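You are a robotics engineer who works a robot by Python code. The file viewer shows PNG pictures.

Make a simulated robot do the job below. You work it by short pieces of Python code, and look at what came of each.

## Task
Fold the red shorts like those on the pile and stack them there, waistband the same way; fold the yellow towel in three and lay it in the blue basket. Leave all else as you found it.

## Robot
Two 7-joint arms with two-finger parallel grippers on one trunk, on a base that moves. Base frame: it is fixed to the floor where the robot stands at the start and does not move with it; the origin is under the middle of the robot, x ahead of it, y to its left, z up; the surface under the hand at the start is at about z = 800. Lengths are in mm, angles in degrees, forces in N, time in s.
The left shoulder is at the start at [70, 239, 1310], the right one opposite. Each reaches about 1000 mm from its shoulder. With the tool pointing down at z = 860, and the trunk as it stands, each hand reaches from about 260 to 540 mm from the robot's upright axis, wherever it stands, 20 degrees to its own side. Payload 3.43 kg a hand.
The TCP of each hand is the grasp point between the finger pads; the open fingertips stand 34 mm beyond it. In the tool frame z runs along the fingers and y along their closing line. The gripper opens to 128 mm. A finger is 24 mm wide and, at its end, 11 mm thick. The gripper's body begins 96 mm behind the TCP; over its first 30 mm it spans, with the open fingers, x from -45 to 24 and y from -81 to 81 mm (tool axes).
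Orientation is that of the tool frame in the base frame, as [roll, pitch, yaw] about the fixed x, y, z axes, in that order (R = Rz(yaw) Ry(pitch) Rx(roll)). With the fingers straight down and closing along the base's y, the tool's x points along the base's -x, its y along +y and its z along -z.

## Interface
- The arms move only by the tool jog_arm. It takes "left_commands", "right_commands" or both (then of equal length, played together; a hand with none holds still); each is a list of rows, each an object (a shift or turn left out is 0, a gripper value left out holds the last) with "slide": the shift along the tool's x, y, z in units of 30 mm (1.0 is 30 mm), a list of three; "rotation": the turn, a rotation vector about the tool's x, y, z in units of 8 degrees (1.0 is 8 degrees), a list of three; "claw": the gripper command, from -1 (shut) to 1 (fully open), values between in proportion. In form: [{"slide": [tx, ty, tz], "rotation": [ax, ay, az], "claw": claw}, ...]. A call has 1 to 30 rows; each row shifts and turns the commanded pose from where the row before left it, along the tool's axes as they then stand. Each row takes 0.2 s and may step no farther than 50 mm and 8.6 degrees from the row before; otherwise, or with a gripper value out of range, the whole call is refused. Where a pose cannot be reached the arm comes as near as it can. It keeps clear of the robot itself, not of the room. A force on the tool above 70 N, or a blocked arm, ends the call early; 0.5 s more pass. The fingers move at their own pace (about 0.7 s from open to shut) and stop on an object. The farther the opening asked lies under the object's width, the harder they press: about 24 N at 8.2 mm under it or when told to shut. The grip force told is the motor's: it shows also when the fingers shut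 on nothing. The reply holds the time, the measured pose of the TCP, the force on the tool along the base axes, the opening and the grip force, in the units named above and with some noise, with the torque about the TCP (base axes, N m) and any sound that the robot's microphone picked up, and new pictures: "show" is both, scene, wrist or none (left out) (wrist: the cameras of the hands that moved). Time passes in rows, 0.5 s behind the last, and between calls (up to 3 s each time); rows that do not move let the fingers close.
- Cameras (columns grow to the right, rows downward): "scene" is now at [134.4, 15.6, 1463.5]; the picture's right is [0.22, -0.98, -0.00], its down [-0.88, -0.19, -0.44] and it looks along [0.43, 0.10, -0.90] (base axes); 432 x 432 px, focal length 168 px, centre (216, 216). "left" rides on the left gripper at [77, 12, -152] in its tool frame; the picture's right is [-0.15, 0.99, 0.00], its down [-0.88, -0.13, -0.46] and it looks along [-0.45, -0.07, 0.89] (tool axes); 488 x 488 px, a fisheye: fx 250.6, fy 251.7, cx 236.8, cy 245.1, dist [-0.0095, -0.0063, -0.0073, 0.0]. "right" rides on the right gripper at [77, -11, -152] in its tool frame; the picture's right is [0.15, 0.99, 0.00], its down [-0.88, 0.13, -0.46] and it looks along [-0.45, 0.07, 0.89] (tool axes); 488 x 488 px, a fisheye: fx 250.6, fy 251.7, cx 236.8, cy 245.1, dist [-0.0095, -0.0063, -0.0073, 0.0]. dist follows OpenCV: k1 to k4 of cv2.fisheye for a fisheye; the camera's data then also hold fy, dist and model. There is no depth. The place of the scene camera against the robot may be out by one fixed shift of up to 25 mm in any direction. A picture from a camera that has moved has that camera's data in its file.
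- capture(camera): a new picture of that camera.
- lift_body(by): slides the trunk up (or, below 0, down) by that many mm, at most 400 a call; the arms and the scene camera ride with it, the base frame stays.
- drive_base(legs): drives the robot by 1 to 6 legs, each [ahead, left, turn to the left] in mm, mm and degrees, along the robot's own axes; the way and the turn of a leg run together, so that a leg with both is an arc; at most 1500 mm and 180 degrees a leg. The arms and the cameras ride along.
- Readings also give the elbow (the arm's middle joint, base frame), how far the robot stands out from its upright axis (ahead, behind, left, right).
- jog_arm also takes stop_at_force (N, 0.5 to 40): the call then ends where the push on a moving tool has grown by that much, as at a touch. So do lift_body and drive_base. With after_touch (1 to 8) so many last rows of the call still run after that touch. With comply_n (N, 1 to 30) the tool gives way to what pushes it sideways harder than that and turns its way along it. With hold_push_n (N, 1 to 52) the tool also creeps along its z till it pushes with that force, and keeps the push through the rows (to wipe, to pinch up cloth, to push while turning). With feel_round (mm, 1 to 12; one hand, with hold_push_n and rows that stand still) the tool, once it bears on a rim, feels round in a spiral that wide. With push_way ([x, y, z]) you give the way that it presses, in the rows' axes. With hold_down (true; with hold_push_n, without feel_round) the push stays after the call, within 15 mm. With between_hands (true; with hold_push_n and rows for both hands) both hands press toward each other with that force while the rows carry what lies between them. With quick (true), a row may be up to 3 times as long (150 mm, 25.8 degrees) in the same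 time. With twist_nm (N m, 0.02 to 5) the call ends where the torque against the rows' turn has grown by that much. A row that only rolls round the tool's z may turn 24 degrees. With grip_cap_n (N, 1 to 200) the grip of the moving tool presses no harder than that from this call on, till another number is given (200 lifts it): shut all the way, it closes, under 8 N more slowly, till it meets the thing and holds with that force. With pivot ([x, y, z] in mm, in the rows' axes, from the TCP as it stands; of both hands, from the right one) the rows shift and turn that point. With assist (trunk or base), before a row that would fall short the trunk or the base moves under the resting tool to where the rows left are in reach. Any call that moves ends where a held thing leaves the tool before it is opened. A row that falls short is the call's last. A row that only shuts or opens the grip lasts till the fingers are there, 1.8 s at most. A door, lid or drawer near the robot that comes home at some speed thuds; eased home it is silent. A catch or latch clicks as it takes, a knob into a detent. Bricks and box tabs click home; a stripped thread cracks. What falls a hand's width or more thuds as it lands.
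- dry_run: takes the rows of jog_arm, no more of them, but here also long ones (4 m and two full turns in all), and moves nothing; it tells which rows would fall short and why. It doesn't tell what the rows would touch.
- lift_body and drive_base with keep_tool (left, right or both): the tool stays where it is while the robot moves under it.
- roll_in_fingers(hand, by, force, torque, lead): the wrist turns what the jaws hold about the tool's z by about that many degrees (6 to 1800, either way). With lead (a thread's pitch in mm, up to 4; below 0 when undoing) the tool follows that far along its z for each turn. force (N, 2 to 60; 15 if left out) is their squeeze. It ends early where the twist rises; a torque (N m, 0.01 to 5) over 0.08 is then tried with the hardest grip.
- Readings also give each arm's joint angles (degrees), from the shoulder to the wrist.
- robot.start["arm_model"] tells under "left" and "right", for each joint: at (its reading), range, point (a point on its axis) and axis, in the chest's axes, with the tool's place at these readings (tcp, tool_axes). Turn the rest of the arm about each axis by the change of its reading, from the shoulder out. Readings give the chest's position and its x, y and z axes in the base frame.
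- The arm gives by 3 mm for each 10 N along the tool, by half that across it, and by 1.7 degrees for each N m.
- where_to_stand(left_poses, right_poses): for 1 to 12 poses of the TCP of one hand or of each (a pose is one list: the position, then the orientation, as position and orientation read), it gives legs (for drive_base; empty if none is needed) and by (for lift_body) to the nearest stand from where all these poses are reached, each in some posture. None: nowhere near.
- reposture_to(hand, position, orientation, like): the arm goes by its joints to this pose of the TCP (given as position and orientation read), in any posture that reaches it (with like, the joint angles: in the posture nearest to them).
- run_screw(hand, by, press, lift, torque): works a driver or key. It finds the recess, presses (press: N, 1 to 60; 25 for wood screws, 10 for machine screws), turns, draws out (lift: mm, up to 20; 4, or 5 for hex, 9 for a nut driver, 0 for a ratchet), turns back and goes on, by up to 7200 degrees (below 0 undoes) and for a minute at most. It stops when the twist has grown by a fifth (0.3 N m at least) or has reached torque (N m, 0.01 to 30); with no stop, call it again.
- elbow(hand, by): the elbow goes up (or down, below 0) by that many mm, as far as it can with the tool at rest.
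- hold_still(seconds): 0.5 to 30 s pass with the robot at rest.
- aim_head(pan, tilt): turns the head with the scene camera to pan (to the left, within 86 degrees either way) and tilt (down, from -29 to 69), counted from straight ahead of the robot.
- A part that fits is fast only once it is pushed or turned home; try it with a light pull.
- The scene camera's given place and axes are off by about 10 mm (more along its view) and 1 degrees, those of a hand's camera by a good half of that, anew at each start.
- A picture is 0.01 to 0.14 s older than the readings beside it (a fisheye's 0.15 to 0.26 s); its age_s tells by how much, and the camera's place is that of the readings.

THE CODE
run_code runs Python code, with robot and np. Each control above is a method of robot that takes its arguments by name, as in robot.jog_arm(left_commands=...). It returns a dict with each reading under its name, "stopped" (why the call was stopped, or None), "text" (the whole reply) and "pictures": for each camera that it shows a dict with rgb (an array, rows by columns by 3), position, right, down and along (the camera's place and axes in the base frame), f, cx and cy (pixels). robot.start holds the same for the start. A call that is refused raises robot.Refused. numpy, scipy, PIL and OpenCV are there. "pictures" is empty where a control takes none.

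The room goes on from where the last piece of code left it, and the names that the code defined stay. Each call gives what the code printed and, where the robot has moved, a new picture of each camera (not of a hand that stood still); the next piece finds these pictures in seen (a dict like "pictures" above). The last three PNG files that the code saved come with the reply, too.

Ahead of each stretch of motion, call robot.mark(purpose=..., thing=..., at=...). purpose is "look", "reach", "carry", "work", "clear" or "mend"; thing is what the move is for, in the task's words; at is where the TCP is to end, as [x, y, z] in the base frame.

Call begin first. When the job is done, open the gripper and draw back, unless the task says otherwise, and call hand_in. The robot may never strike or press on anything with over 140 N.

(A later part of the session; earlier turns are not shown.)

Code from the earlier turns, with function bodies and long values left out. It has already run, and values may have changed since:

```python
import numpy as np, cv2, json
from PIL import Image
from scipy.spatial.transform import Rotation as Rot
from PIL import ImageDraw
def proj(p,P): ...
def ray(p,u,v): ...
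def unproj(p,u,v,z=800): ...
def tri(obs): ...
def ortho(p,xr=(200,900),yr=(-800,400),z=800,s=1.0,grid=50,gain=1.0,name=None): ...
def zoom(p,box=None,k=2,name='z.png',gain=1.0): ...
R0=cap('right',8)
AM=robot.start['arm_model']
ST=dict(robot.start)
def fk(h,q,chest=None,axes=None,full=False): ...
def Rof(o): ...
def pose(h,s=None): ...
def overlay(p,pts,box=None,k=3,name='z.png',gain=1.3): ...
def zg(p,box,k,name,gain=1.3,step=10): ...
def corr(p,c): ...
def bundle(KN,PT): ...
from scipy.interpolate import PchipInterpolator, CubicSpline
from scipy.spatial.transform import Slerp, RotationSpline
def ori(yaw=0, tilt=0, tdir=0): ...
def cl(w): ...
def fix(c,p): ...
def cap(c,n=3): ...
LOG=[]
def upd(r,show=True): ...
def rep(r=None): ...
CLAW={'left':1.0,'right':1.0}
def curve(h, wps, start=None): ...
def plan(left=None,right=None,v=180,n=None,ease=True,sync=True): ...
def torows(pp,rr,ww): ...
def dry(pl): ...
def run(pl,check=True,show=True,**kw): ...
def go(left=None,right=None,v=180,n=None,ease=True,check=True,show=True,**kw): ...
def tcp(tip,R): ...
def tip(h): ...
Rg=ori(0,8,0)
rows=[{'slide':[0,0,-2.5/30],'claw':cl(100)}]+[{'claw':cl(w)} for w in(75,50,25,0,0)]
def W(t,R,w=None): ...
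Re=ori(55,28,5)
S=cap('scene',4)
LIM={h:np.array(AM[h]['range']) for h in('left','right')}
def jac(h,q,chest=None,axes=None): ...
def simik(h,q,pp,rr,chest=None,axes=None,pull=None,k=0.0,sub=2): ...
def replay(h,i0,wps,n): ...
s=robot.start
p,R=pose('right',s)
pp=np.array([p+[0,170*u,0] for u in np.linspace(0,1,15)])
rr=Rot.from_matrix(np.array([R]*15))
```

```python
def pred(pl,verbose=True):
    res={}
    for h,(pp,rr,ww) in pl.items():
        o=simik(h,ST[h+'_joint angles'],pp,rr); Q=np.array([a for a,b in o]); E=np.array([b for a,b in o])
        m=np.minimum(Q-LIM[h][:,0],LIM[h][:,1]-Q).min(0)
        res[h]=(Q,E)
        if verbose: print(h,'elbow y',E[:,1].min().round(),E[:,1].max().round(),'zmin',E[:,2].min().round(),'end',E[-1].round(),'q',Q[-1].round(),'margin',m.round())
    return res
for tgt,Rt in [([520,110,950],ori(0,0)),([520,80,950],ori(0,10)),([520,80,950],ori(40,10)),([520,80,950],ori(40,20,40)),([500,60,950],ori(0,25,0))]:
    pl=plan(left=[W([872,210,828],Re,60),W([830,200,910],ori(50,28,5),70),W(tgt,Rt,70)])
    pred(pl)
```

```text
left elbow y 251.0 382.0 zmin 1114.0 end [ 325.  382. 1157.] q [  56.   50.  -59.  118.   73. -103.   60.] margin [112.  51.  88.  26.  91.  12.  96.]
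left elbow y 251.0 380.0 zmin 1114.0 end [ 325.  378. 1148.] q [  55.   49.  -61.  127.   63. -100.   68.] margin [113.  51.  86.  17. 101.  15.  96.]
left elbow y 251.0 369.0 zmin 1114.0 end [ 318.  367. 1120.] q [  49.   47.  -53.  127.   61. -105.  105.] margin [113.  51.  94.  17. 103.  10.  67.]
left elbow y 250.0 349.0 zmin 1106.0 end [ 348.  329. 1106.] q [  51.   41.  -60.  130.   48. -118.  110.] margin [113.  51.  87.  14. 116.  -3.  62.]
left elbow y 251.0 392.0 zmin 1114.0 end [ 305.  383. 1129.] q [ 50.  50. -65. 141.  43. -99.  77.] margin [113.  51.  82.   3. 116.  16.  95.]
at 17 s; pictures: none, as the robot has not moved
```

```python
def swivel(h,q,dz,chest=None):
    q=np.array(q,float); p0,T0,J,pts=jac(h,q,chest); z0=pts[3][2]
    for i in range(300):
        p,T,J,pts=jac(h,q,chest); nv=np.linalg.svd(J)[2][-1]
        g=(jac(h,q+nv*0.5,chest)[3][3][2]-pts[3][2])
        rem=z0+dz-pts[3][2]
        if abs(rem)<1 or abs(g)<0.03: break
        q2=q+nv*np.sign(g*rem)*1.0
        p,T,J,pts=jac(h,q2,chest); e=np.r_[(p0-p)/1000,Rot.from_matrix(T0@T.T).as_rotvec()]; q2+=np.degrees(np.linalg.pinv(J)@e)
        if (np.minimum(q2-LIM[h][:,0],LIM[h][:,1]-q2)<2).any(): break
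        q=q2
    return q
def simpath(h,q,wps,chest=None,n=20,label=''):
    p,T=fk(h,q,chest); P,RS,Wd,d=curve(h,wps,(p,T)); ss=np.r_[0,np.cumsum(d)]/d.sum(); ss[-1]=1;u=np.linspace(0,1,n)
    o=simik(h,q,PchipInterpolator(ss,P)(u),Slerp(ss,RS)(u),chest); Q=np.array([a for a,b in o]); E=np.array([b for a,b in o])
    m=np.minimum(Q-LIM[h][:,0],LIM[h][:,1]-Q).min(0)
    print(label,h,'elbow y',E[:,1].min().round(),E[:,1].max().round(),'zmin',E[:,2].min().round(),'end',E[-1].round(),'q',Q[-1].round(),'margin',m.round())
    return Q[-1]
for up in(0,140):
  ch=np.array(ST['chest position'])+[0,0,up]
  for dz in(0,-40,-70):
    q=swivel('left',ST['left_joint angles'],dz,ch); print(up,dz,jac('left',q,ch)[3][3].round())
    q=simpath('left',q,[W([800,190,950],ori(45,25,5)),W([520,110,960],ori(0,5))],ch,label='  look')
    q=simpath('left',q,[W([361,94,802],ori(0,5))],ch,label='  grasp')
    q=simpath('left',q,[W([450,0,1000],ori(0,30)),W([560,-80,1330],ori(0,70,-20))],ch,label='  lift')
```

```text
0 0 [ 415.  239. 1115.]
  look left elbow y 257.0 389.0 zmin 1120.0 end [ 318.  389. 1160.] q [  55.   51.  -59.  122.   69. -101.   62.] margin [110.  52.  88.  22.  95.  14.  98.]
  grasp left elbow y 391.0 410.0 zmin 1091.0 end [ 219.  410. 1091.] q [ 32.  56. -70. 136.  43. -89.  74.] margin [98. 75. 77.  8. 96. 15. 98.]
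  lift left elbow y 260.0 402.0 zmin 1079.0 end [ 450.  261. 1240.] q [  76.   29.  -44.  149.   41. -110.   84.] margin [ 94.  52.  78. -11. 120.  -6.  82.]
0 -40 [ 409.  195. 1075.]
  look left elbow y 206.0 306.0 zmin 1033.0 end [ 302.  306. 1033.] q [  35.   35.  -26.  122.   54. -125.   48.] margin [101.  43. 121.  22. 110. -10. 113.]
  grasp left elbow y 308.0 341.0 zmin 980.0 end [125. 341. 980.] q [   5.   41.  -32.  136.   35. -107.   52.] margin [ 71.  58. 115.   8. 110.  -9. 120.]
  lift left elbow y 133.0 330.0 zmin 962.0 end [ 461.  133. 1142.] q [  63.   10.  -24.  149.   30. -127.   59.] margin [ 73.  33. 108. -11. 130. -22. 111.]
0 -70 [ 414.  142. 1061.]
  look left elbow y 142.0 177.0 zmin 961.0 end [300. 174. 961.] q [  29.   14.   -5.  122.   25. -143.   20.] margin [ 95.  32. 142.  22. 139. -28. 128.]
  grasp left elbow y 174.0 189.0 zmin 897.0 end [ 64. 189. 897.] q [  -6.   17.   -8.  136.   17. -122.   20.] margin [ 60.  37. 139.   8. 139. -27. 152.]
  lift left elbow y -6.0 180.0 zmin 893.0 end [ 441.   -6. 1106.] q [  57.  -10.  -10.  149.   10. -136.   28.] margin [ 63.  13. 124. -11. 148. -29. 144.]
140 0 [ 415.  239. 1255.]
  look left elbow y 254.0 379.0 zmin 1231.0 end [ 292.  379. 1247.] q [ 45.  50. -66. 113.  56. -87.  58.] margin [111.  52.  81.  31. 108.  28. 100.]
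  grasp left elbow y 380.0 386.0 zmin 1181.0 end [ 198.  382. 1181.] q [ 24.  50. -75. 117.  32. -74.  69.] margin [ 90.  73.  72.  26. 109.  29. 103.]
  lift left elbow y 292.0 379.0 zmin 1168.0 end [ 381.  292. 1250.] q [ 54.  34. -55. 153.  15. -99.  80.] margin [ 90.  57.  73.  -9. 135.  12.  92.]
140 -40 [ 409.  195. 1215.]
  look left elbow y 204.0 314.0 zmin 1139.0 end [ 242.  314. 1139.] q [  24.   37.  -33.  113.   43. -106.   42.] margin [ 90.  43. 114.  31. 121.   9. 115.]
  grasp left elbow y 315.0 327.0 zmin 1105.0 end [  94.  326. 1105.] q [ -0.  39. -39. 117.  25. -86.  47.] margin [ 66.  60. 108.  26. 122.  10. 125.]
  lift left elbow y 187.0 322.0 zmin 1078.0 end [ 341.  187. 1137.] q [  37.   18.  -32.  153.   12. -105.   53.] margin [ 66.  41. 103.  -9. 141.   7. 119.]
140 -70 [ 414.  142. 1201.]
  look left elbow y 140.0 187.0 zmin 1062.0 end [ 213.  187. 1062.] q [  16.   16.   -9.  113.   20. -120.   17.] margin [ 82.  32. 138.  31. 144.  -5. 129.]
  grasp left elbow y 188.0 191.0 zmin 1037.0 end [  14.  190. 1041.] q [-12.  17. -11. 117.  12. -96.  18.] margin [ 54.  40. 136.  26. 144.  -4. 154.]
  lift left elbow y 36.0 183.0 zmin 1024.0 end [ 297.   36. 1086.] q [  28.   -4.  -15.  153.    6. -110.   24.] margin [ 54.  19. 125.  -9. 154.   4. 148.]
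at 17 s; pictures: none, as the robot has not moved
```

```python
robot.mark(purpose='clear',thing='yellow towel',at=[858,215,1000])
r=go(left=[W([873,212,826],Re,55),W([868,228,840],Re,62)],n=4,ease=False,show=False)
r=upd(robot.lift_body(by=140),False)
robot.mark(purpose='reach',thing='red shorts',at=list(tcp([520,110,960],ori(0,5))))
r=upd(robot.elbow(hand='left',by=-55))
pl=plan(left=[W([520,110,960],ori(0,5),50)],v=200); res=pred(pl)
if res['left'][1][:,1].max()<295: r=run(pl)
L2=cap('left',5); zoom(L2,None,2.5,'a.png',1.5)
```

```text
t 22.9 stopped None base [0.6, -169.7, -0.4] chest [6.7, -169.3, 1449.0] out [900.0, 300.0, 450.0, 520.0]
  left [850.9, 225.1, 1010.9] [-157.9, 17.5, -121.7] F [0.1, 0.6, -0.7] w 62.5 g 0.1 elb [398.0, 201.0, 1204.0] q [48.8, 19.0, -15.2, 52.0, 21.8, -70.2, 54.9]
  right [431.4, -294.7, 1172.1] [-180.0, -0.1, -180.0] F [-0.1, 0.3, -0.4] w 128.0 g 0.0 elb [419.0, -618.0, 1310.0] q [66.5, 33.2, -69.4, 132.9, -100.2, 108.2, -85.5]
left elbow y 207.0 293.0 zmin 1118.0 end [ 232.  293. 1118.] q [  21.   33.  -27.  114.   39. -110.   38.] margin [ 87.  43. 120.  30. 125.   5. 118.]
t 25.6 stopped stopped in row 11 (left hand): the arm was blocked (forearm on something outside); the commanded pose is now the measured one base [0.6, -169.7, -0.4] chest [5.6, -169.7, 1449.9] out [570.0, 300.0, 560.0, 530.0]
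  left [534.4, 114.2, 993.7] [-179.5, 6.9, -176.9] F [-0.2, 0.5, -0.2] w 49.5 g 0.0 elb [241.0, 310.0, 1137.0] q [24.1, 36.3, -31.6, 112.4, 41.1, -104.2, 42.6]
  right [431.7, -295.0, 1172.0] [179.9, -0.1, -180.0] F [-0.3, 0.0, 0.0] w 128.0 g 0.1 elb [418.0, -618.0, 1310.0] q [66.4, 33.2, -69.5, 132.6, -100.3, 108.1, -85.8]
  > left joints allow a turn about the tool's z of: [240.0, -140.0]
  > the left forearm leant on something, up to 21 N
  > stops so far: 1
  > stopped in row 11 (left hand): the arm was blocked (forearm on something outside); the commanded pose is now the measured one
at 26 s; pictures: scene, right, left, a.png
```

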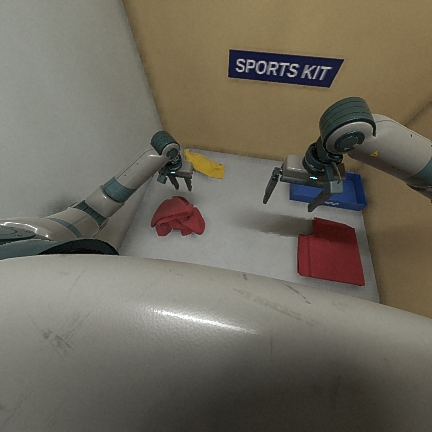

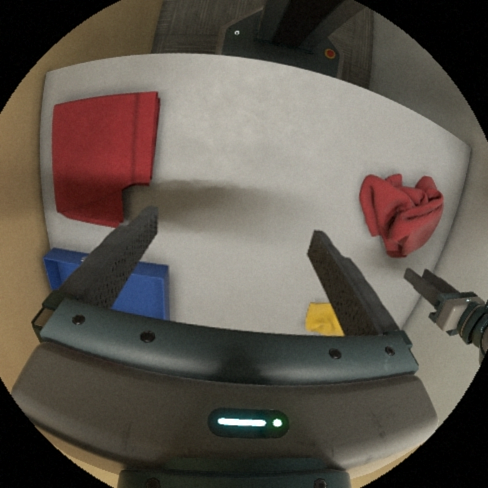

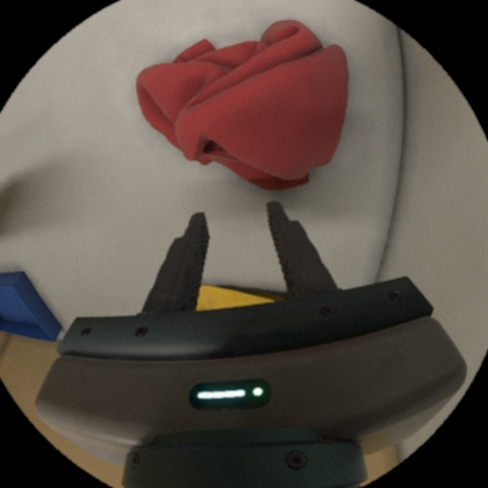

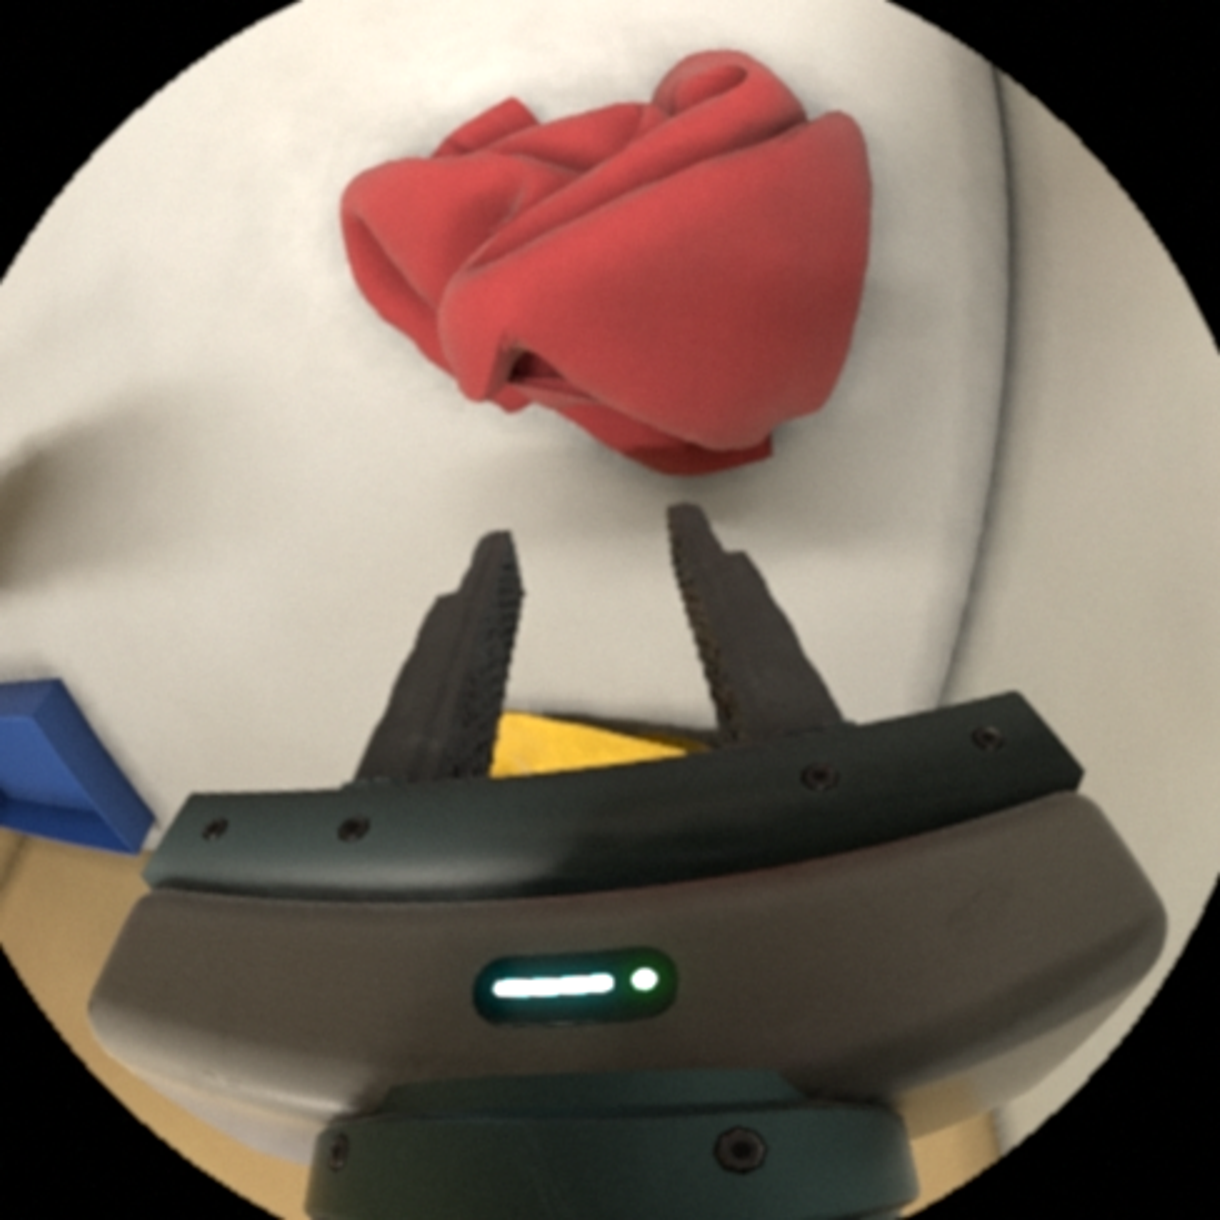

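```python
pl_bad=pl
def simik(h,q,pp,rr,chest=None,axes=None,m0=None,k=None,ex=1):
    m0=AV[0] if m0 is None else m0; k=AV[1] if k is None else k
    q=np.array(q,float); out=[]
    p0,T0,_,_=jac(h,q,chest,axes); off=p0-pp[0]
    for i in range(1,len(pp)):
        for it in range(3):
            p,T,J,pts=jac(h,q,chest,axes)
            e=np.r_[(pp[i]+off-p)/1000,(rr[i]*Rot.from_matrix(T).inv()).as_rotvec()]
            Jp=J.T@np.linalg.inv(J@J.T+1e-5*np.eye(6)); dq=np.degrees(Jp@e)
            if it==1:
                g=np.maximum(0,m0-(q-LIM[h][:,0]))-np.maximum(0,m0-(LIM[h][:,1]-q))
                dq+=(np.eye(7)-Jp@J)@(k*g)
            q=q+dq
        out.append((q.copy(),jac(h,q,chest,axes)[3][3]))
    return out
AV=[20,1.0]
s0=LOG[0]; wps=[(tcp([640,-205,900],Rg),Rg,128),(tcp([622,-223,825],Rg),Rg,128)]
P,RS,Wd,d=curve('left',wps,pose('left',s0)); ss=np.r_[0,np.cumsum(d)]/d.sum(); ss[-1]=1;u=np.linspace(0,1,11)
pp1,rr1=PchipInterpolator(ss,P)(u),Slerp(ss,RS)(u)
s1=LOG[-2]; pp2,rr2,_=pl_bad['left']; print(len(pp2),pp2[9:].round())
i2=int(np.argmin(np.linalg.norm(pp2-pose('left')[0],axis=1)))
for m0 in(10,15,20,25,30,40):
  for k in(0.1,0.3,1,2):
    a=simik('left',s0['left_joint angles'],pp1,rr1,s0['chest position'],s0['chest axes'],m0,k)[-1]
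    b=simik('left',s1['left_joint angles'],pp2[:i2+1],rr2[:i2+1],s1['chest position'],s1['chest axes'],m0,k)[-1]
    print(m0,k,(a[1]-LOG[1]['left_elbow']).round(),(b[1]-ST['left_elbow']).round())
```

```text
12 [[557. 124. 996.]
 [530. 114. 995.]
 [517. 110. 994.]]
10 0.1 [-34. -27. -46.] [ -5. -18. -18.]
10 0.3 [-30. -23. -41.] [ -5. -17. -17.]
10 1 [-19. -14. -27.] [ -4. -14. -15.]
10 2 [-11.  -8. -16.] [ -2. -10. -11.]
15 0.1 [-32. -25. -44.] [ -4. -17. -17.]
15 0.3 [-25. -18. -35.] [ -4. -14. -15.]
15 1 [ -7.  -6. -11.] [-0. -4. -6.]
15 2 [3. 1. 6.] [4. 7. 5.]
20 0.1 [-30. -23. -41.] [ -4. -15. -16.]
20 0.3 [-19. -14. -27.] [ -2.  -9. -11.]
20 1 [5. 1. 9.] [5. 9. 7.]
20 2 [17.  6. 29.] [13. 26. 27.]
25 0.1 [-28. -21. -39.] [ -3. -13. -14.]
25 0.3 [-12.  -9. -18.] [ 0. -3. -5.]
25 1 [17.  6. 30.] [11. 23. 23.]
25 2 [29.  9. 54.] [24. 44. 52.]
30 0.1 [-25. -19. -35.] [ -3. -11. -12.]
30 0.3 [-5. -4. -8.] [3. 3. 1.]
30 1 [28.  9. 53.] [19. 37. 42.]
30 2 [39.  9. 80.] [36. 58. 79.]
40 0.1 [-18. -13. -26.] [-1. -5. -7.]
40 0.3 [12.  5. 21.] [ 9. 17. 16.]
40 1 [ 47.   6. 101.] [37. 60. 83.]
40 2 [ 50.   4. 111.] [ 60.  77. 132.]
at 26 s; pictures: none, as the robot has not moved
```

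```python
AV=[20,0.85]
_run=run
def run(pl,check=True,show=True,guard=True,**kw):
    if guard:
        res=pred(pl,verbose=False)
        for h,(Q,E) in res.items():
            if E[:,1].max()>max(268,ST['left_elbow'][1]+2) or E[:,1].min()<-695 or ((E[:,2]<905)&(E[:,0]>110)).any():
                pred(pl); raise RuntimeError('elbow too near the wall or table')
    return _run(pl,check,show,**kw)
L2=cap('left',10); R2=cap('right',8); S2=cap('scene',6)
def enh(p,box,k,name,step=20,gam=0.7):
    im=p['rgb'].astype(np.float32)[box[1]:box[3],box[0]:box[2]]
    im=cv2.resize(im,None,fx=k,fy=k,interpolation=cv2.INTER_CUBIC)
    g=im[...,0]; b=cv2.GaussianBlur(g,(0,0),5*k); f=np.clip(1+2.0*(g-b)/(b+15),0.2,2)
    im=np.clip(im*f[...,None]*1.4,0,255).astype(np.uint8); I=Image.fromarray(im); d=ImageDraw.Draw(I,'RGBA')
    for u in range(int(np.ceil(box[0]/step)*step),box[2],step):
        x=(u+.5-box[0])*k; d.line([(x,0),(x,I.height)],fill=(0,255,255,35)); d.text((x+1,0),str(u),fill=(0,0,255,255))
    for v in range(int(np.ceil(box[1]/step)*step),box[3],step):
        y=(v+.5-box[1])*k; d.line([(0,y),(I.width,y)],fill=(0,255,255,35)); d.text((0,y),str(v),fill=(0,0,255,255))
    I.save(name)
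enh(L2,(125,10,360,200),5.5,'a.png'); enh(R2,(350,165,455,265),9,'b.png',10); enh(R0,(380,180,488,295),9,'c.png',10)
```

```text
at 26 s; pictures: a.png, b.png, c.png
```

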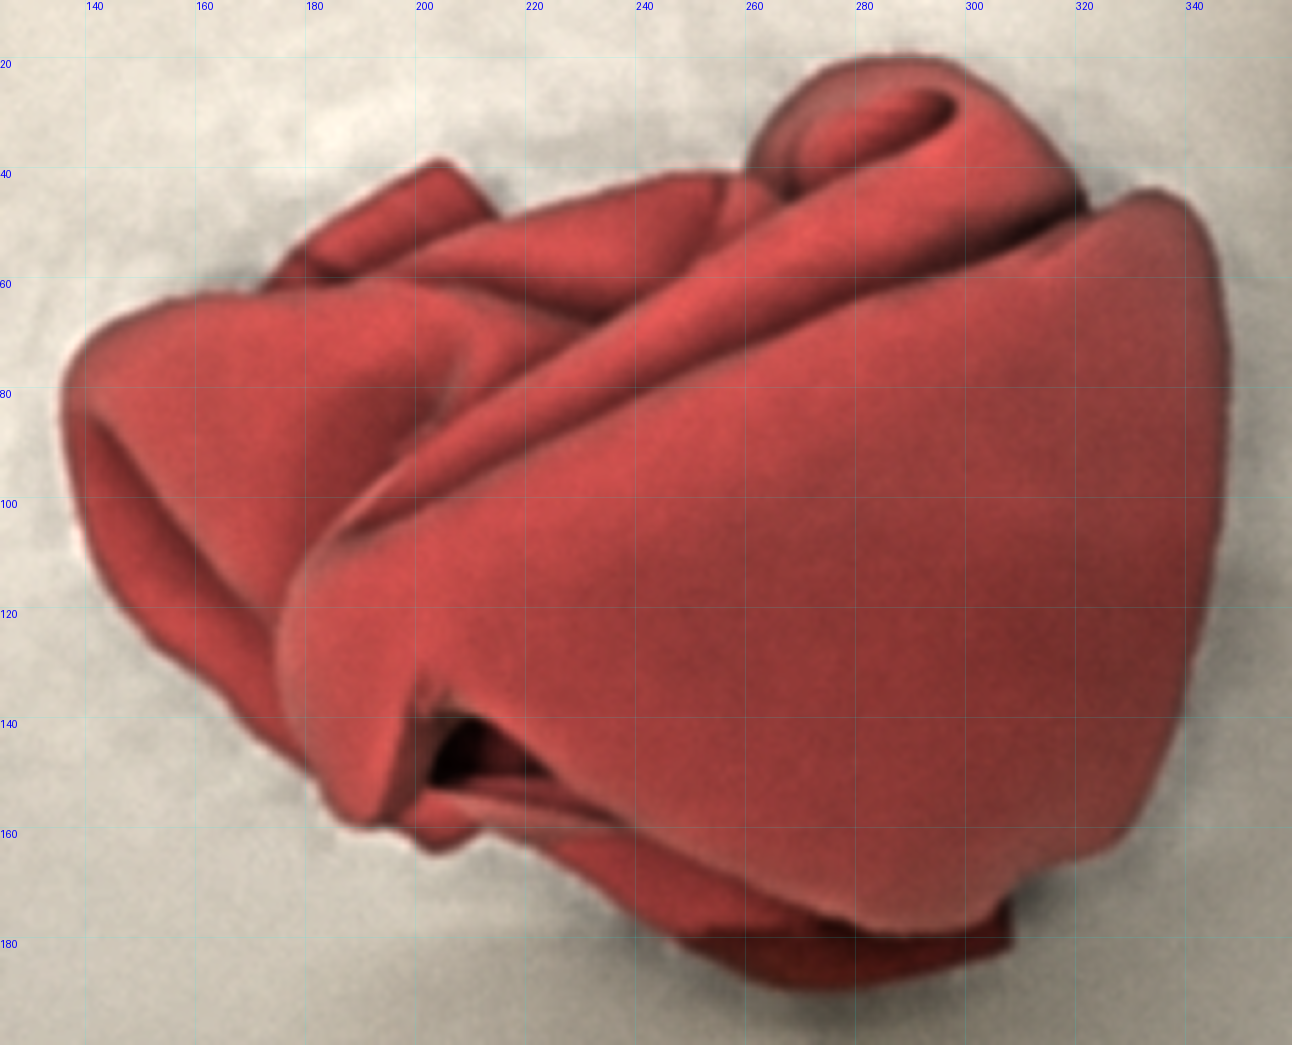

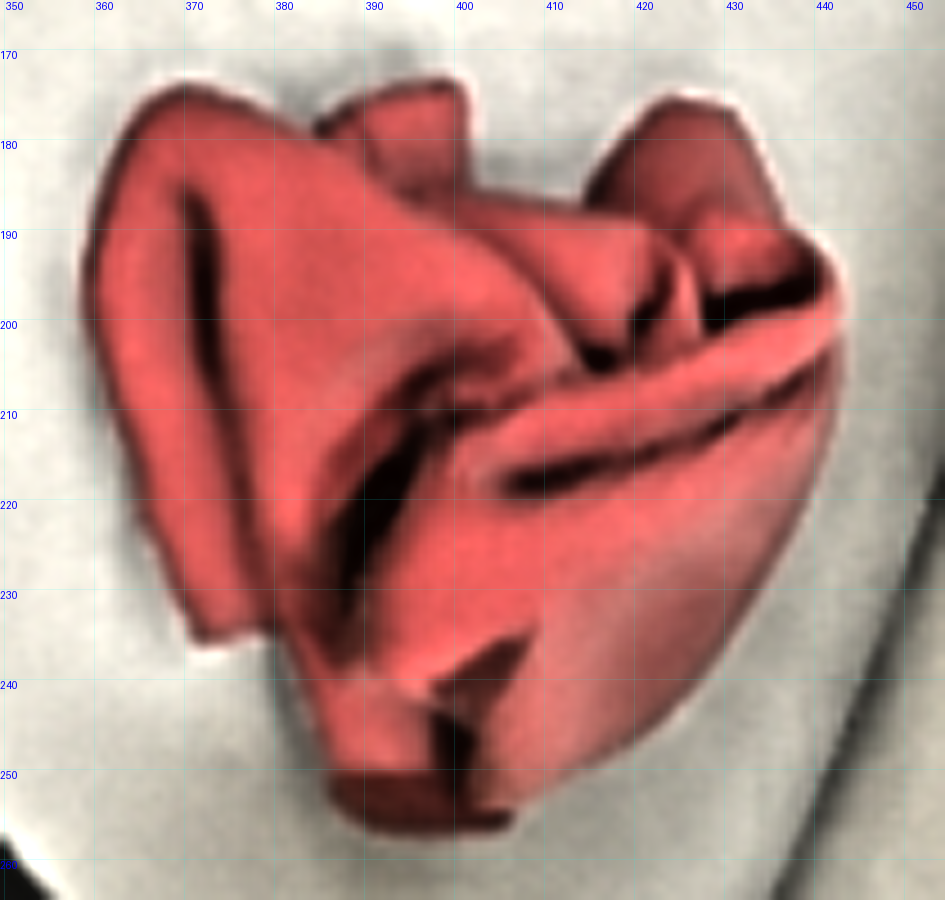

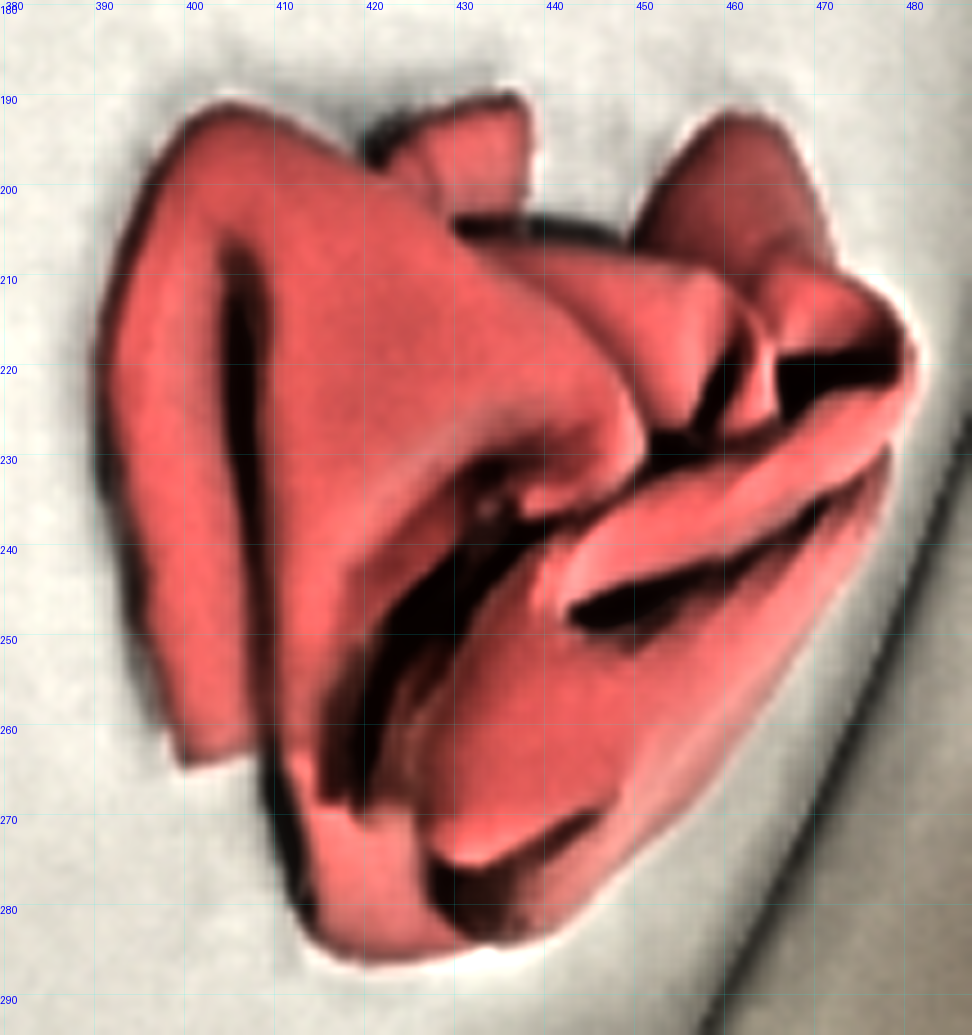

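```python
a=ortho(L2,(320,460),(0,170),z=805,s=4,grid=20,gain=1.5); b=ortho(R2,(320,460),(0,170),z=805,s=4,grid=20,gain=1.4); c=ortho(fix('right',R0),(320,460),(0,170),z=805,s=4,grid=20,gain=1.4); d=ortho(S2,(320,460),(0,170),z=805,s=4,grid=20,gain=1.6)
def tile(ims,name,cols=2):
    w=max(i.width for i in ims); h=max(i.height for i in ims); rows=(len(ims)+cols-1)//cols
    I=Image.new('RGB',(w*cols,h*rows))
    for k,i in enumerate(ims): I.paste(i,((k%cols)*w,(k//cols)*h))
    I.save(name)
tile([a,b,c,d],'a.png')
print(tri([(L2,204,38.5),(R2,399.5,173.5),(fix('right',R0),436.5,190)]))
```

```text
(array([360.88286068,  91.50012742, 806.42024338]), [np.float64(2.3511943217889315), np.float64(2.266880306826716), np.float64(0.3406440379001753)])
at 26 s; pictures: a.png
```

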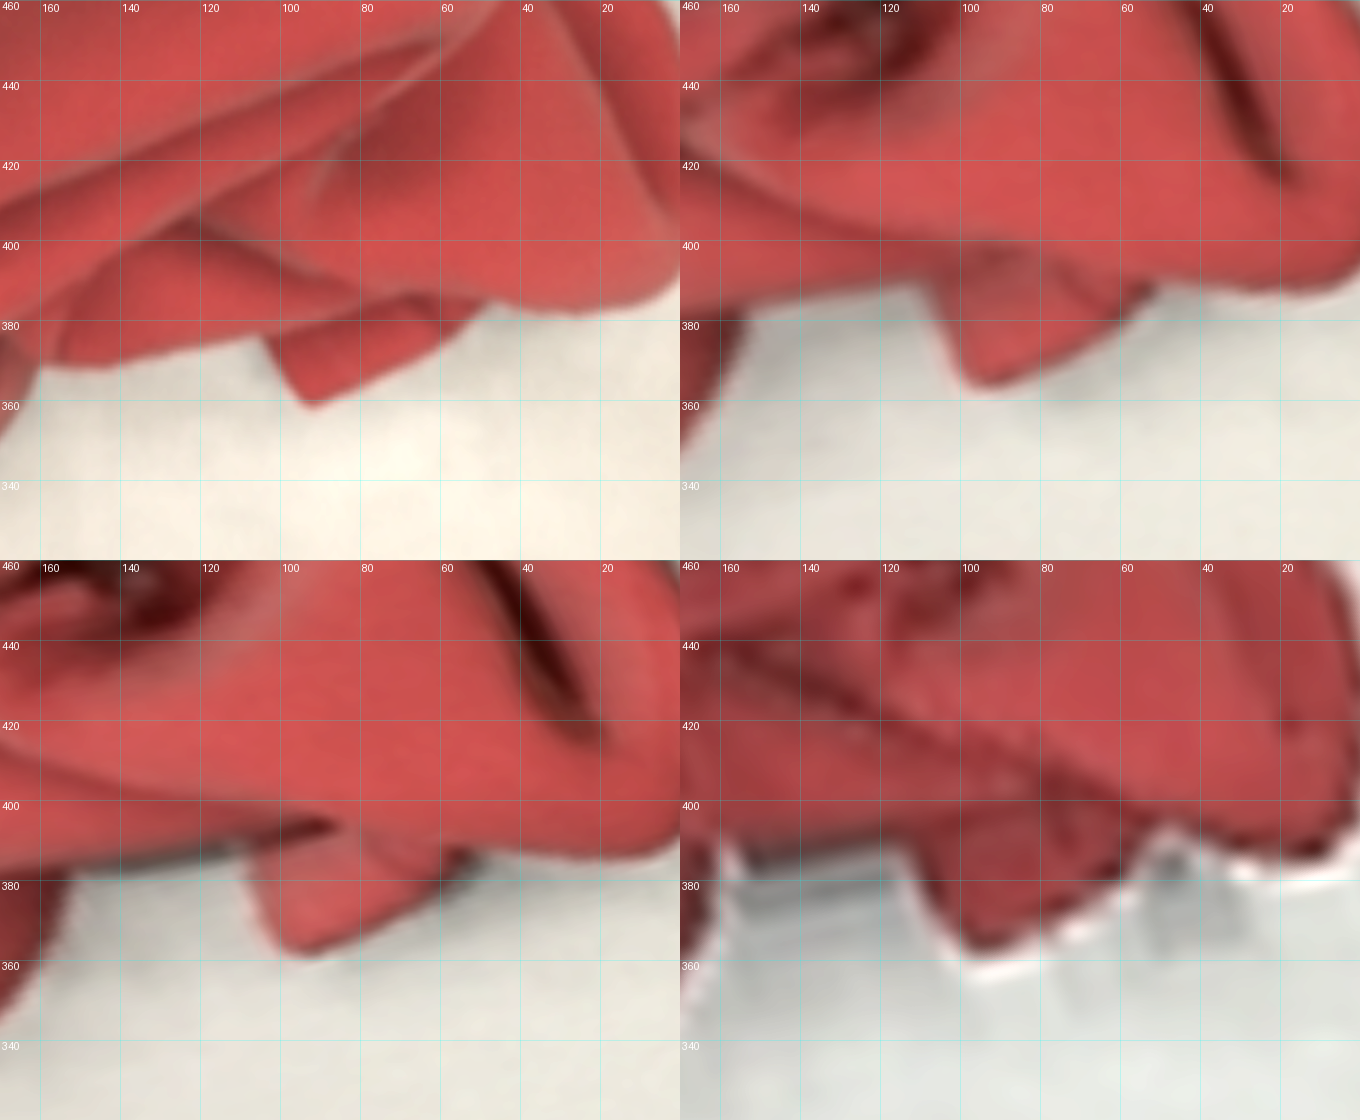

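```python
robot.mark(purpose='mend',thing='room between the left arm and the wall',at=[534,44,994])
r=upd(robot.drive_base(legs=[[0,-70,0]],keep_tool='right'))
Rc=ori(26,3,26)
pl=plan(left=[W([400,80,920],ori(20,5,20),38),W([373,86,850],Rc,36)],v=180); pred(pl)
q=simpath('left',ST['left_joint angles'],[W([400,80,920],ori(20,5,20),38),W([373,86,803],Rc,36)])
simpath('left',q,[W([420,60,1000],ori(20,20,0)),W([560,-40,1250],ori(0,50,-20)),W([640,-90,1420],ori(-25,72,-25))])
```

```text
t 27.9 stopped None base [1.1, -239.8, 0.1] chest [5.0, -237.8, 1449.9] out [570.0, 300.0, 570.0, 450.0]
  left [533.5, 45.1, 993.4] [-179.4, 7.0, -176.9] F [0.4, 0.0, -0.3] w 49.5 g 0.0 elb [240.0, 240.0, 1137.0] q [24.1, 36.3, -31.6, 112.5, 41.1, -104.3, 42.7]
  right [430.6, -293.3, 1172.3] [-180.0, -0.1, -180.0] F [0.0, -0.1, 0.5] w 128.0 g 0.0 elb [450.0, -615.0, 1304.0] q [67.6, 22.6, -72.0, 127.9, -101.6, 109.4, -80.0]
  > the left forearm leant on something, up to 4 N
  > stops so far: 1
left elbow y 254.0 312.0 zmin 1141.0 end [ 103.  302. 1143.] q [  1.  47. -34. 121.  35. -90.  70.] margin [ 67.  61. 113.  17. 121.  11. 102.]
 left elbow y 256.0 318.0 zmin 1137.0 end [ 107.  295. 1137.] q [  2.  46. -39. 113.  33. -83.  70.] margin [ 68.  62. 108.  17. 120.  11. 101.]
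 left elbow y 273.0 333.0 zmin 1148.0 end [ 361.  273. 1286.] q [ 56.  42. -33. 139.  39. -82.  43.] margin [ 68.  65. 109.  -4. 123.  17.  96.]
at 28 s; pictures: scene, left
```

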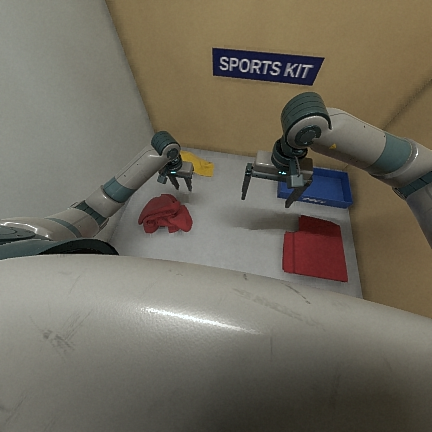

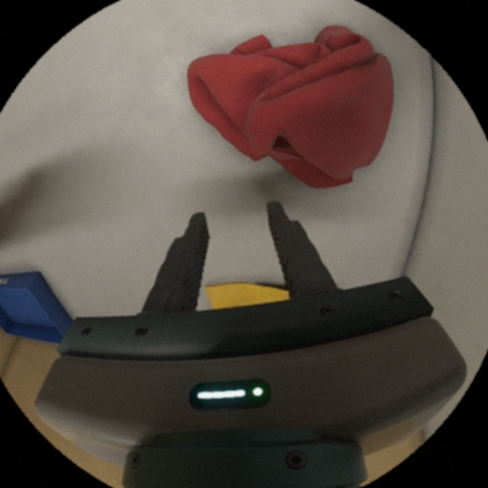

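```python
for dz in(-20,-35,-50):
    q=swivel('left',ST['left_joint angles'],dz); print(dz,jac('left',q)[3][3].round(),q.round())
    q=simpath('left',q,[W([440,60,915],ori(15,22,-10),38),W([375,85,870],ori(24,10,10)),W([373,86,803],Rc,36)],n=10,label='  grasp')
    simpath('left',q,[W([450,40,950],ori(20,30,-10)),W([590,-60,1200],ori(0,60,-20)),W([660,-110,1400],ori(-25,78,-25))],label='  lift')
q1=simpath('left',ST['left_joint angles'],[W([500,30,925],ori(10,25,-10),38)],n=5,label='first')
for dz in(-40,-70,-90):
    q=swivel('left',q1,dz); print(dz,jac('left',q)[3][3].round(),q.round())
    q=simpath('left',q,[W([400,70,900],ori(20,15,0)),W([373,86,803],Rc,36)],n=10,label='  grasp')
    simpath('left',q,[W([450,40,950],ori(20,30,-10)),W([590,-60,1200],ori(0,60,-20)),W([660,-110,1400],ori(-25,78,-25))],label='  lift')
```

```text
-20 [ 233.  220. 1116.] [  21.   32.  -26.  113.   37. -108.   38.]
  grasp left elbow y 234.0 265.0 zmin 1088.0 end [  60.  234. 1088.] q [ -6.  34. -21. 113.  26. -91.  56.] margin [ 56.  57. 122.  15. 128.  12. 114.]
  lift left elbow y 212.0 252.0 zmin 1092.0 end [ 351.  212. 1201.] q [ 44.  31. -26. 137.  28. -78.  33.] margin [ 57.  54. 121.   2. 136.  26. 115.]
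-35 [ 227.  200. 1102.] [  20.   29.  -22.  113.   34. -110.   34.]
  grasp left elbow y 213.0 242.0 zmin 1075.0 end [  49.  213. 1075.] q [ -8.  31. -17. 113.  24. -93.  51.] margin [ 54.  54. 126.  15. 131.  10. 119.]
  lift left elbow y 195.0 228.0 zmin 1079.0 end [ 351.  195. 1188.] q [ 43.  28. -23. 137.  28. -80.  29.] margin [ 56.  51. 124.   2. 136.  24. 120.]
-50 [ 223.  179. 1089.] [  18.   26.  -18.  113.   30. -113.   30.]
  grasp left elbow y 192.0 217.0 zmin 1065.0 end [  41.  192. 1065.] q [ -9.  27. -13. 113.  22. -94.  47.] margin [ 53.  50. 130.  15. 134.   7. 123.]
  lift left elbow y 178.0 203.0 zmin 1067.0 end [ 351.  178. 1176.] q [ 41.  26. -20. 137.  28. -82.  26.] margin [ 55.  49. 127.   2. 136.  22. 124.]
first left elbow y 252.0 263.0 zmin 1113.0 end [ 131.  263. 1113.] q [  5.  40. -29. 124.  25. -83.  52.] margin [ 71.  61. 116.  20. 126.  16. 120.]
-40 [ 104.  206. 1072.] [  0.  30. -17. 124.  22. -88.  40.]
  grasp left elbow y 200.0 221.0 zmin 1069.0 end [  44.  200. 1069.] q [ -9.  29. -15. 113.  23. -94.  49.] margin [ 56.  52. 131.  14. 141.  18. 122.]
  lift left elbow y 185.0 214.0 zmin 1072.0 end [ 351.  185. 1181.] q [ 42.  27. -22. 137.  28. -81.  27.] margin [ 55.  50. 125.   2. 136.  23. 122.]
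-70 [  87.  140. 1043.] [ -2.  19.  -8. 124.  17. -92.  28.]
  grasp left elbow y 144.0 156.0 zmin 1044.0 end [  30.  147. 1047.] q [-10.  20.  -6. 113.  17. -97.  39.] margin [ 54.  43. 141.  14. 146.  14. 133.]
  lift left elbow y 139.0 154.0 zmin 1047.0 end [ 351.  142. 1156.] q [ 39.  20. -16. 137.  28. -85.  20.] margin [ 54.  42. 131.   2. 136.  19. 133.]
-90 [  83.   55. 1023.] [ -3.   7.   3. 124.  12. -96.  13.]
  grasp left elbow y 58.0 71.0 zmin 1024.0 end [  25.   68. 1027.] q [ -10.    9.    5.  113.    8. -100.   25.] margin [ 55.  30. 141.  14. 153.  10. 147.]
  lift left elbow y 60.0 74.0 zmin 1025.0 end [ 351.   74. 1133.] q [ 37.  10.  -8. 137.  27. -91.   9.] margin [ 54.  31. 139.   2. 137.  16. 148.]
at 28 s; pictures: none, as the robot has not moved
```

```python
robot.mark(purpose='reach',thing='red shorts, waistband corner',at=list(tcp([373,86,803],Rc)))
r=upd(robot.elbow(hand='left',by=-48))
pl=plan(left=[W([440,55,925],ori(15,20,-10),38),W([370,84,862],Rc,36)],v=160); pred(pl); r=run(pl)
L3=cap('left',4); t,R=pose('left')
ortho(L3,(310,450),(0,170),z=805,s=5,grid=20,gain=1.6,name='a.png')
```

```text
t 29.1 stopped None base [1.1, -239.9, 0.1] chest [5.0, -239.2, 1449.5] out [570.0, 300.0, 500.0, 450.0]
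  left [533.8, 44.1, 993.7] [-179.3, 7.0, -176.8] F [-0.2, 0.1, -0.5] w 49.5 g 0.0 elb [223.0, 179.0, 1091.0] q [18.6, 26.1, -18.2, 112.5, 31.0, -112.5, 30.8]
  right [430.7, -294.7, 1172.3] [-180.0, -0.1, -180.0] F [-0.2, -0.2, 0.2] w 128.0 g 0.1 elb [450.0, -616.0, 1304.0] q [67.7, 22.6, -71.9, 127.9, -101.5, 109.4, -80.0]
  > stops so far: 1
left elbow y 194.0 235.0 zmin 1086.0 end [  58.  235. 1089.] q [  -7.   34.  -16.  123.   28. -101.   56.] margin [ 59.  51. 128.  14. 132.   4. 116.]
t 32.4 stopped None base [1.1, -239.9, 0.1] chest [3.9, -238.8, 1450.3] out [530.0, 300.0, 530.0, 450.0]
  left [369.2, 83.5, 895.3] [180.0, 3.1, -154.2] F [0.5, 0.1, 0.1] w 37.5 g 0.1 elb [49.0, 210.0, 1077.0] q [-8.1, 30.4, -12.4, 122.3, 25.6, -102.4, 51.4]
  right [430.6, -294.3, 1172.3] [-180.0, -0.1, -180.0] F [-0.2, 0.0, 0.0] w 128.0 g 0.0 elb [450.0, -616.0, 1305.0] q [67.6, 22.7, -72.0, 127.7, -101.6, 109.3, -80.2]
  > left joints allow a turn about the tool's z of: [270.0, -130.0]
  > stops so far: 1
at 32 s; pictures: scene, left, a.png
```

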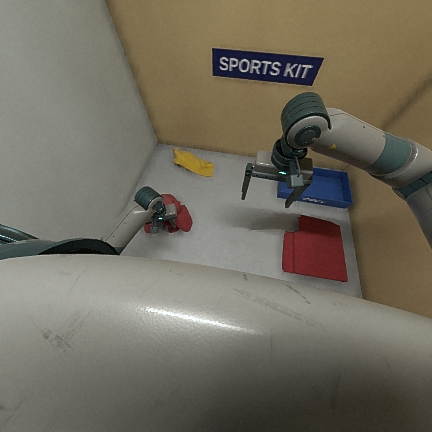

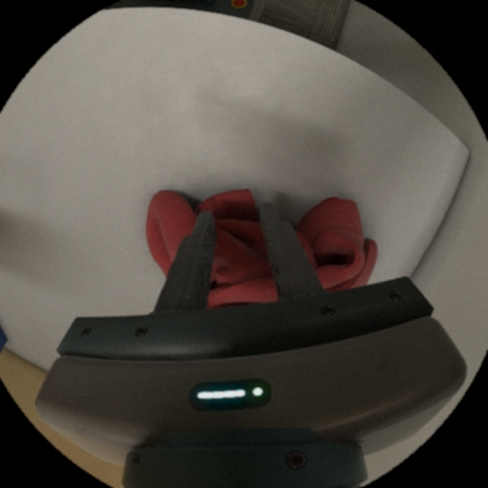

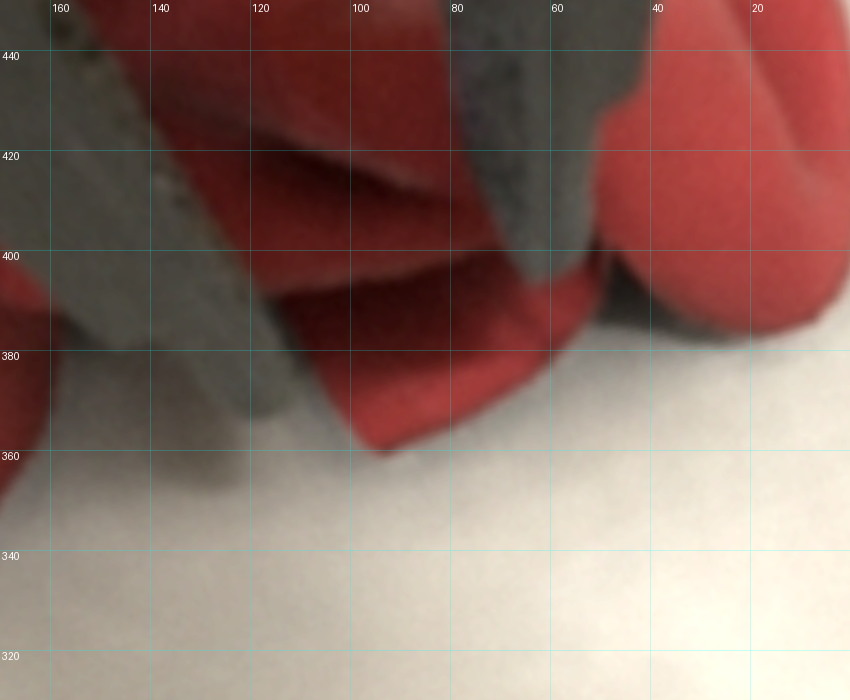

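```python
def pinch(hands,w0,F=7,nstill=4,nclose=6):
    kw={}
    for h in hands:
        w=w0[h] if isinstance(w0,dict) else w0
        kw[h+'_commands']=[{'claw':cl(w)}]*nstill+[{'claw':cl(w*(1-(i+1)/nclose))} for i in range(nclose)]+[{'claw':-1}]*2
    r=robot.jog_arm(hold_push_n=F,**kw)
    for h in hands: CLAW[h]=-1
    return upd(r)
Rc=ori(26,0,26)
r=go(left=[W([376,83,807],Rc,32)],v=90)
r=pinch(['left'],32); print(tip('left'))
L=cap('left'); zoom(L,(120,120,380,330),4,'a.png',2.0)
```

```text
t 34.1 stopped None base [1.1, -239.9, 0.1] chest [3.8, -238.9, 1450.3] out [530.0, 300.0, 520.0, 450.0]
  left [375.3, 83.3, 841.9] [179.8, 0.1, -153.7] F [-0.5, 0.0, 0.7] w 31.2 g 0.2 elb [55.0, 197.1, 1070.0] q [-7.0, 28.5, -14.0, 112.4, 25.4, -96.7, 48.6]
  right [430.5, -294.4, 1172.4] [-180.0, -0.1, -180.0] F [-0.3, -0.1, -0.1] w 128.0 g 0.1 elb [450.0, -616.0, 1305.0] q [67.6, 22.7, -72.0, 127.8, -101.6, 109.3, -80.2]
  > left joints allow a turn about the tool's z of: [290.0, -130.0]
  > stops so far: 1
t 37.1 stopped None base [1.1, -239.9, 0.1] chest [3.4, -239.3, 1450.3] out [530.0, 300.0, 520.0, 450.0]
  left [376.2, 82.7, 838.3] [179.9, 0.1, -153.9] F [0.3, 0.4, 7.4] w 9.5 g 24.0 elb [55.0, 196.0, 1069.0] q [-7.0, 28.4, -14.1, 111.7, 25.2, -96.0, 48.3]
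  right [430.5, -294.7, 1172.3] [-180.0, -0.1, -180.0] F [-0.4, -0.1, -0.1] w 128.0 g 0.0 elb [450.0, -616.0, 1305.0] q [67.6, 22.7, -72.0, 127.7, -101.7, 109.3, -80.3]
  > left joints allow a turn about the tool's z of: [290.0, -130.0]
  > stops so far: 1
[376.22718342  82.77939646 804.30010357]
at 37 s; pictures: scene, left, a.png
```

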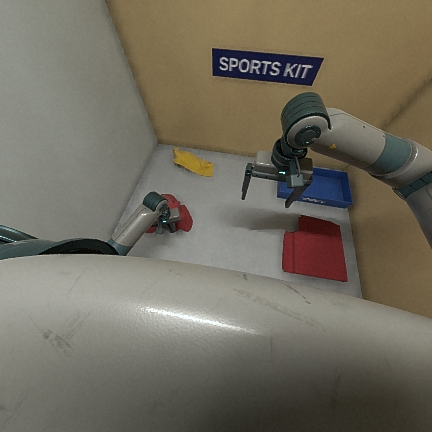

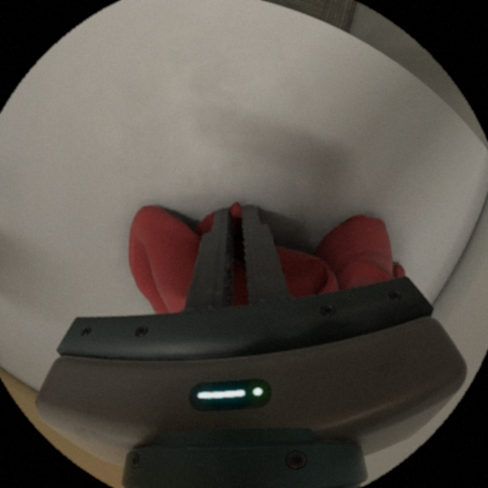

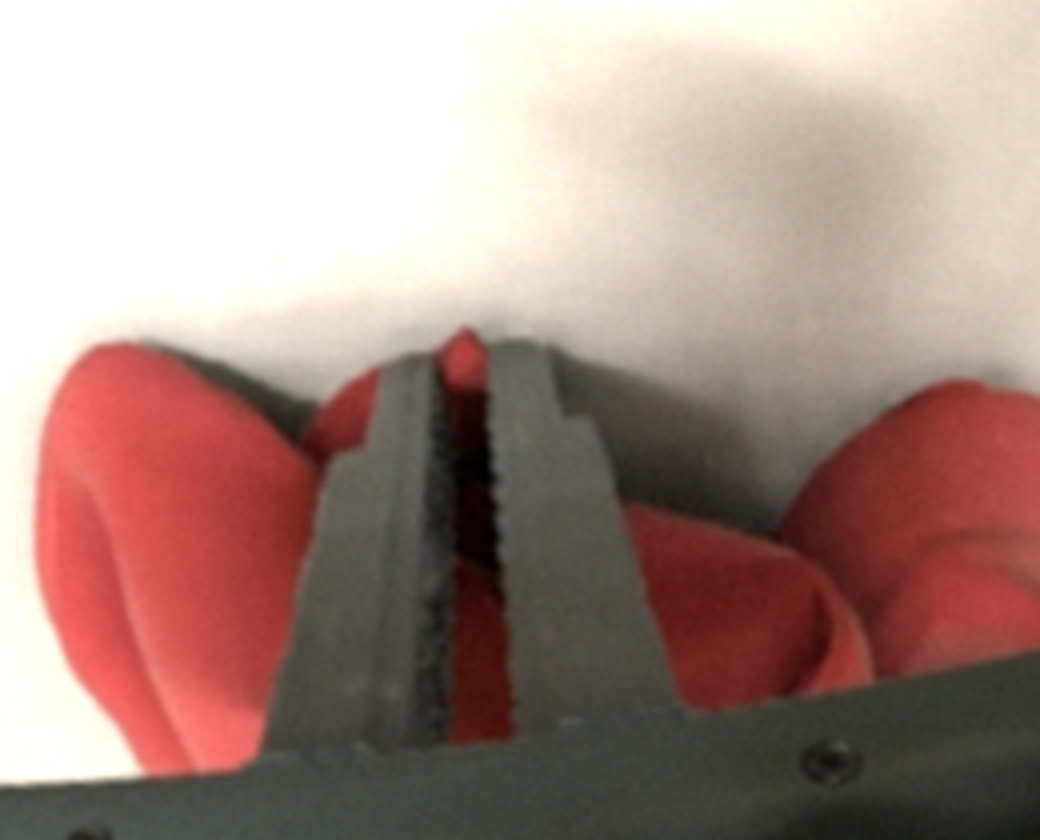

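```python
Rh=ori(-15,72,-22)
wps=[W([400,62,900],ori(22,12,0)),W([470,15,1050],ori(10,32,-15)),W([560,-40,1250],ori(-5,55,-20)),W([620,-70,1420],Rh)]
pl=plan(left=wps,v=190); pred(pl); print(dry(pl))
robot.mark(purpose='work',thing='red shorts (shake out by a waistband corner)',at=list(wps[-1][0]))
r=run(pl)
S=cap('scene',4); R=cap('right',4); L=cap('left',3)
zoom(S,(100,0,330,270),4.5,'a.png',1.6); zoom(R,None,2.2,'b.png',1.3)
```

```text
left elbow y 201.0 250.0 zmin 1070.0 end [ 361.  230. 1234.] q [ 49.  34. -20. 143.  38. -94.  43.] margin [ 58.  52. 127.  -4. 126.  16. 120.]
left hand would fall short: row 9, 10, 11, 12 (row 9: joint 4 at its end (1 is at the shoulder); short by 6.0 mm and 1.0 degrees; another posture of the arm reaches the last pose; with assist the robot looks for a place from which the rows are in reach)
DRY: left hand would fall short: row 9, 10, 11, 12 (row 9: joint 4 at its end (1 is at the shoulder); short by 6.0 mm and 1.0 degrees; another posture of the arm reaches the last pose; with assist the robot looks for a place from which the rows are in reach)
Traceback (most recent call last):
  File "code26", line 6, in <module>
    r=run(pl)
  File "code20", line 10, in run
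    return _run(pl,check,show,**kw)
  File "code10", line 71, in run
    if not t.startswith('every row'): print('DRY:',t); raise RuntimeError('not in reach')
                                                       ^^^^^^^^^^^^^^^^^^^^^^^^^^^^^^^^^^
RuntimeError: not in reach
at 37 s; pictures: scene
```

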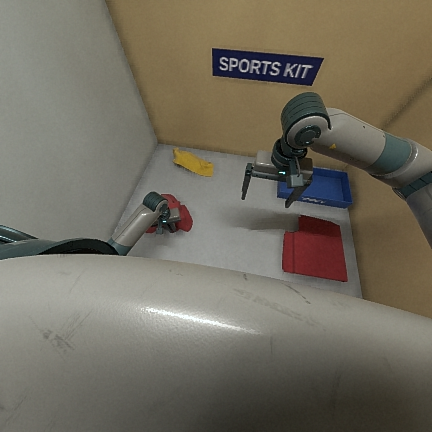

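```python
Rh=ori(-15,68,-22)
wps=[W([405,62,900],ori(22,12,0)),W([495,10,1050],ori(10,30,-15)),W([595,-45,1250],ori(-5,52,-20)),W([645,-70,1420],Rh)]
pl=plan(left=wps,v=190); pred(pl)
robot.mark(purpose='work',thing='red shorts (shake out by a waistband corner)',at=list(wps[-1][0]))
r=run(pl)
S=cap('scene',4); R=cap('right',4); L=cap('left',3)
zoom(S,(100,0,330,270),4.5,'a.png',1.6); zoom(R,None,2.2,'b.png',1.3)
```

```text
left elbow y 201.0 245.0 zmin 1070.0 end [ 376.  229. 1255.] q [ 53.  34. -22. 137.  41. -94.  42.] margin [ 59.  52. 124.   2. 123.  15. 120.]
t 42.1 stopped None base [1.1, -239.9, 0.1] chest [5.7, -239.0, 1450.8] out [660.0, 300.0, 500.0, 450.0]
  left [616.9, -56.5, 1429.9] [-163.1, 66.7, 176.5] F [0.9, 0.4, -3.8] w 8.5 g 21.9 elb [386.0, 178.0, 1221.0] q [49.3, 25.8, -14.3, 138.0, 38.4, -101.2, 34.3]
  right [430.7, -294.4, 1172.3] [-180.0, -0.1, -180.0] F [-0.2, -0.1, 0.3] w 128.0 g 0.0 elb [450.0, -616.0, 1305.0] q [67.5, 22.6, -72.0, 128.0, -101.7, 109.3, -80.0]
  > left joints allow a turn about the tool's z of: [290.0, -160.0]
  > stops so far: 1
at 44 s; pictures: scene, left, a.png, b.png
```

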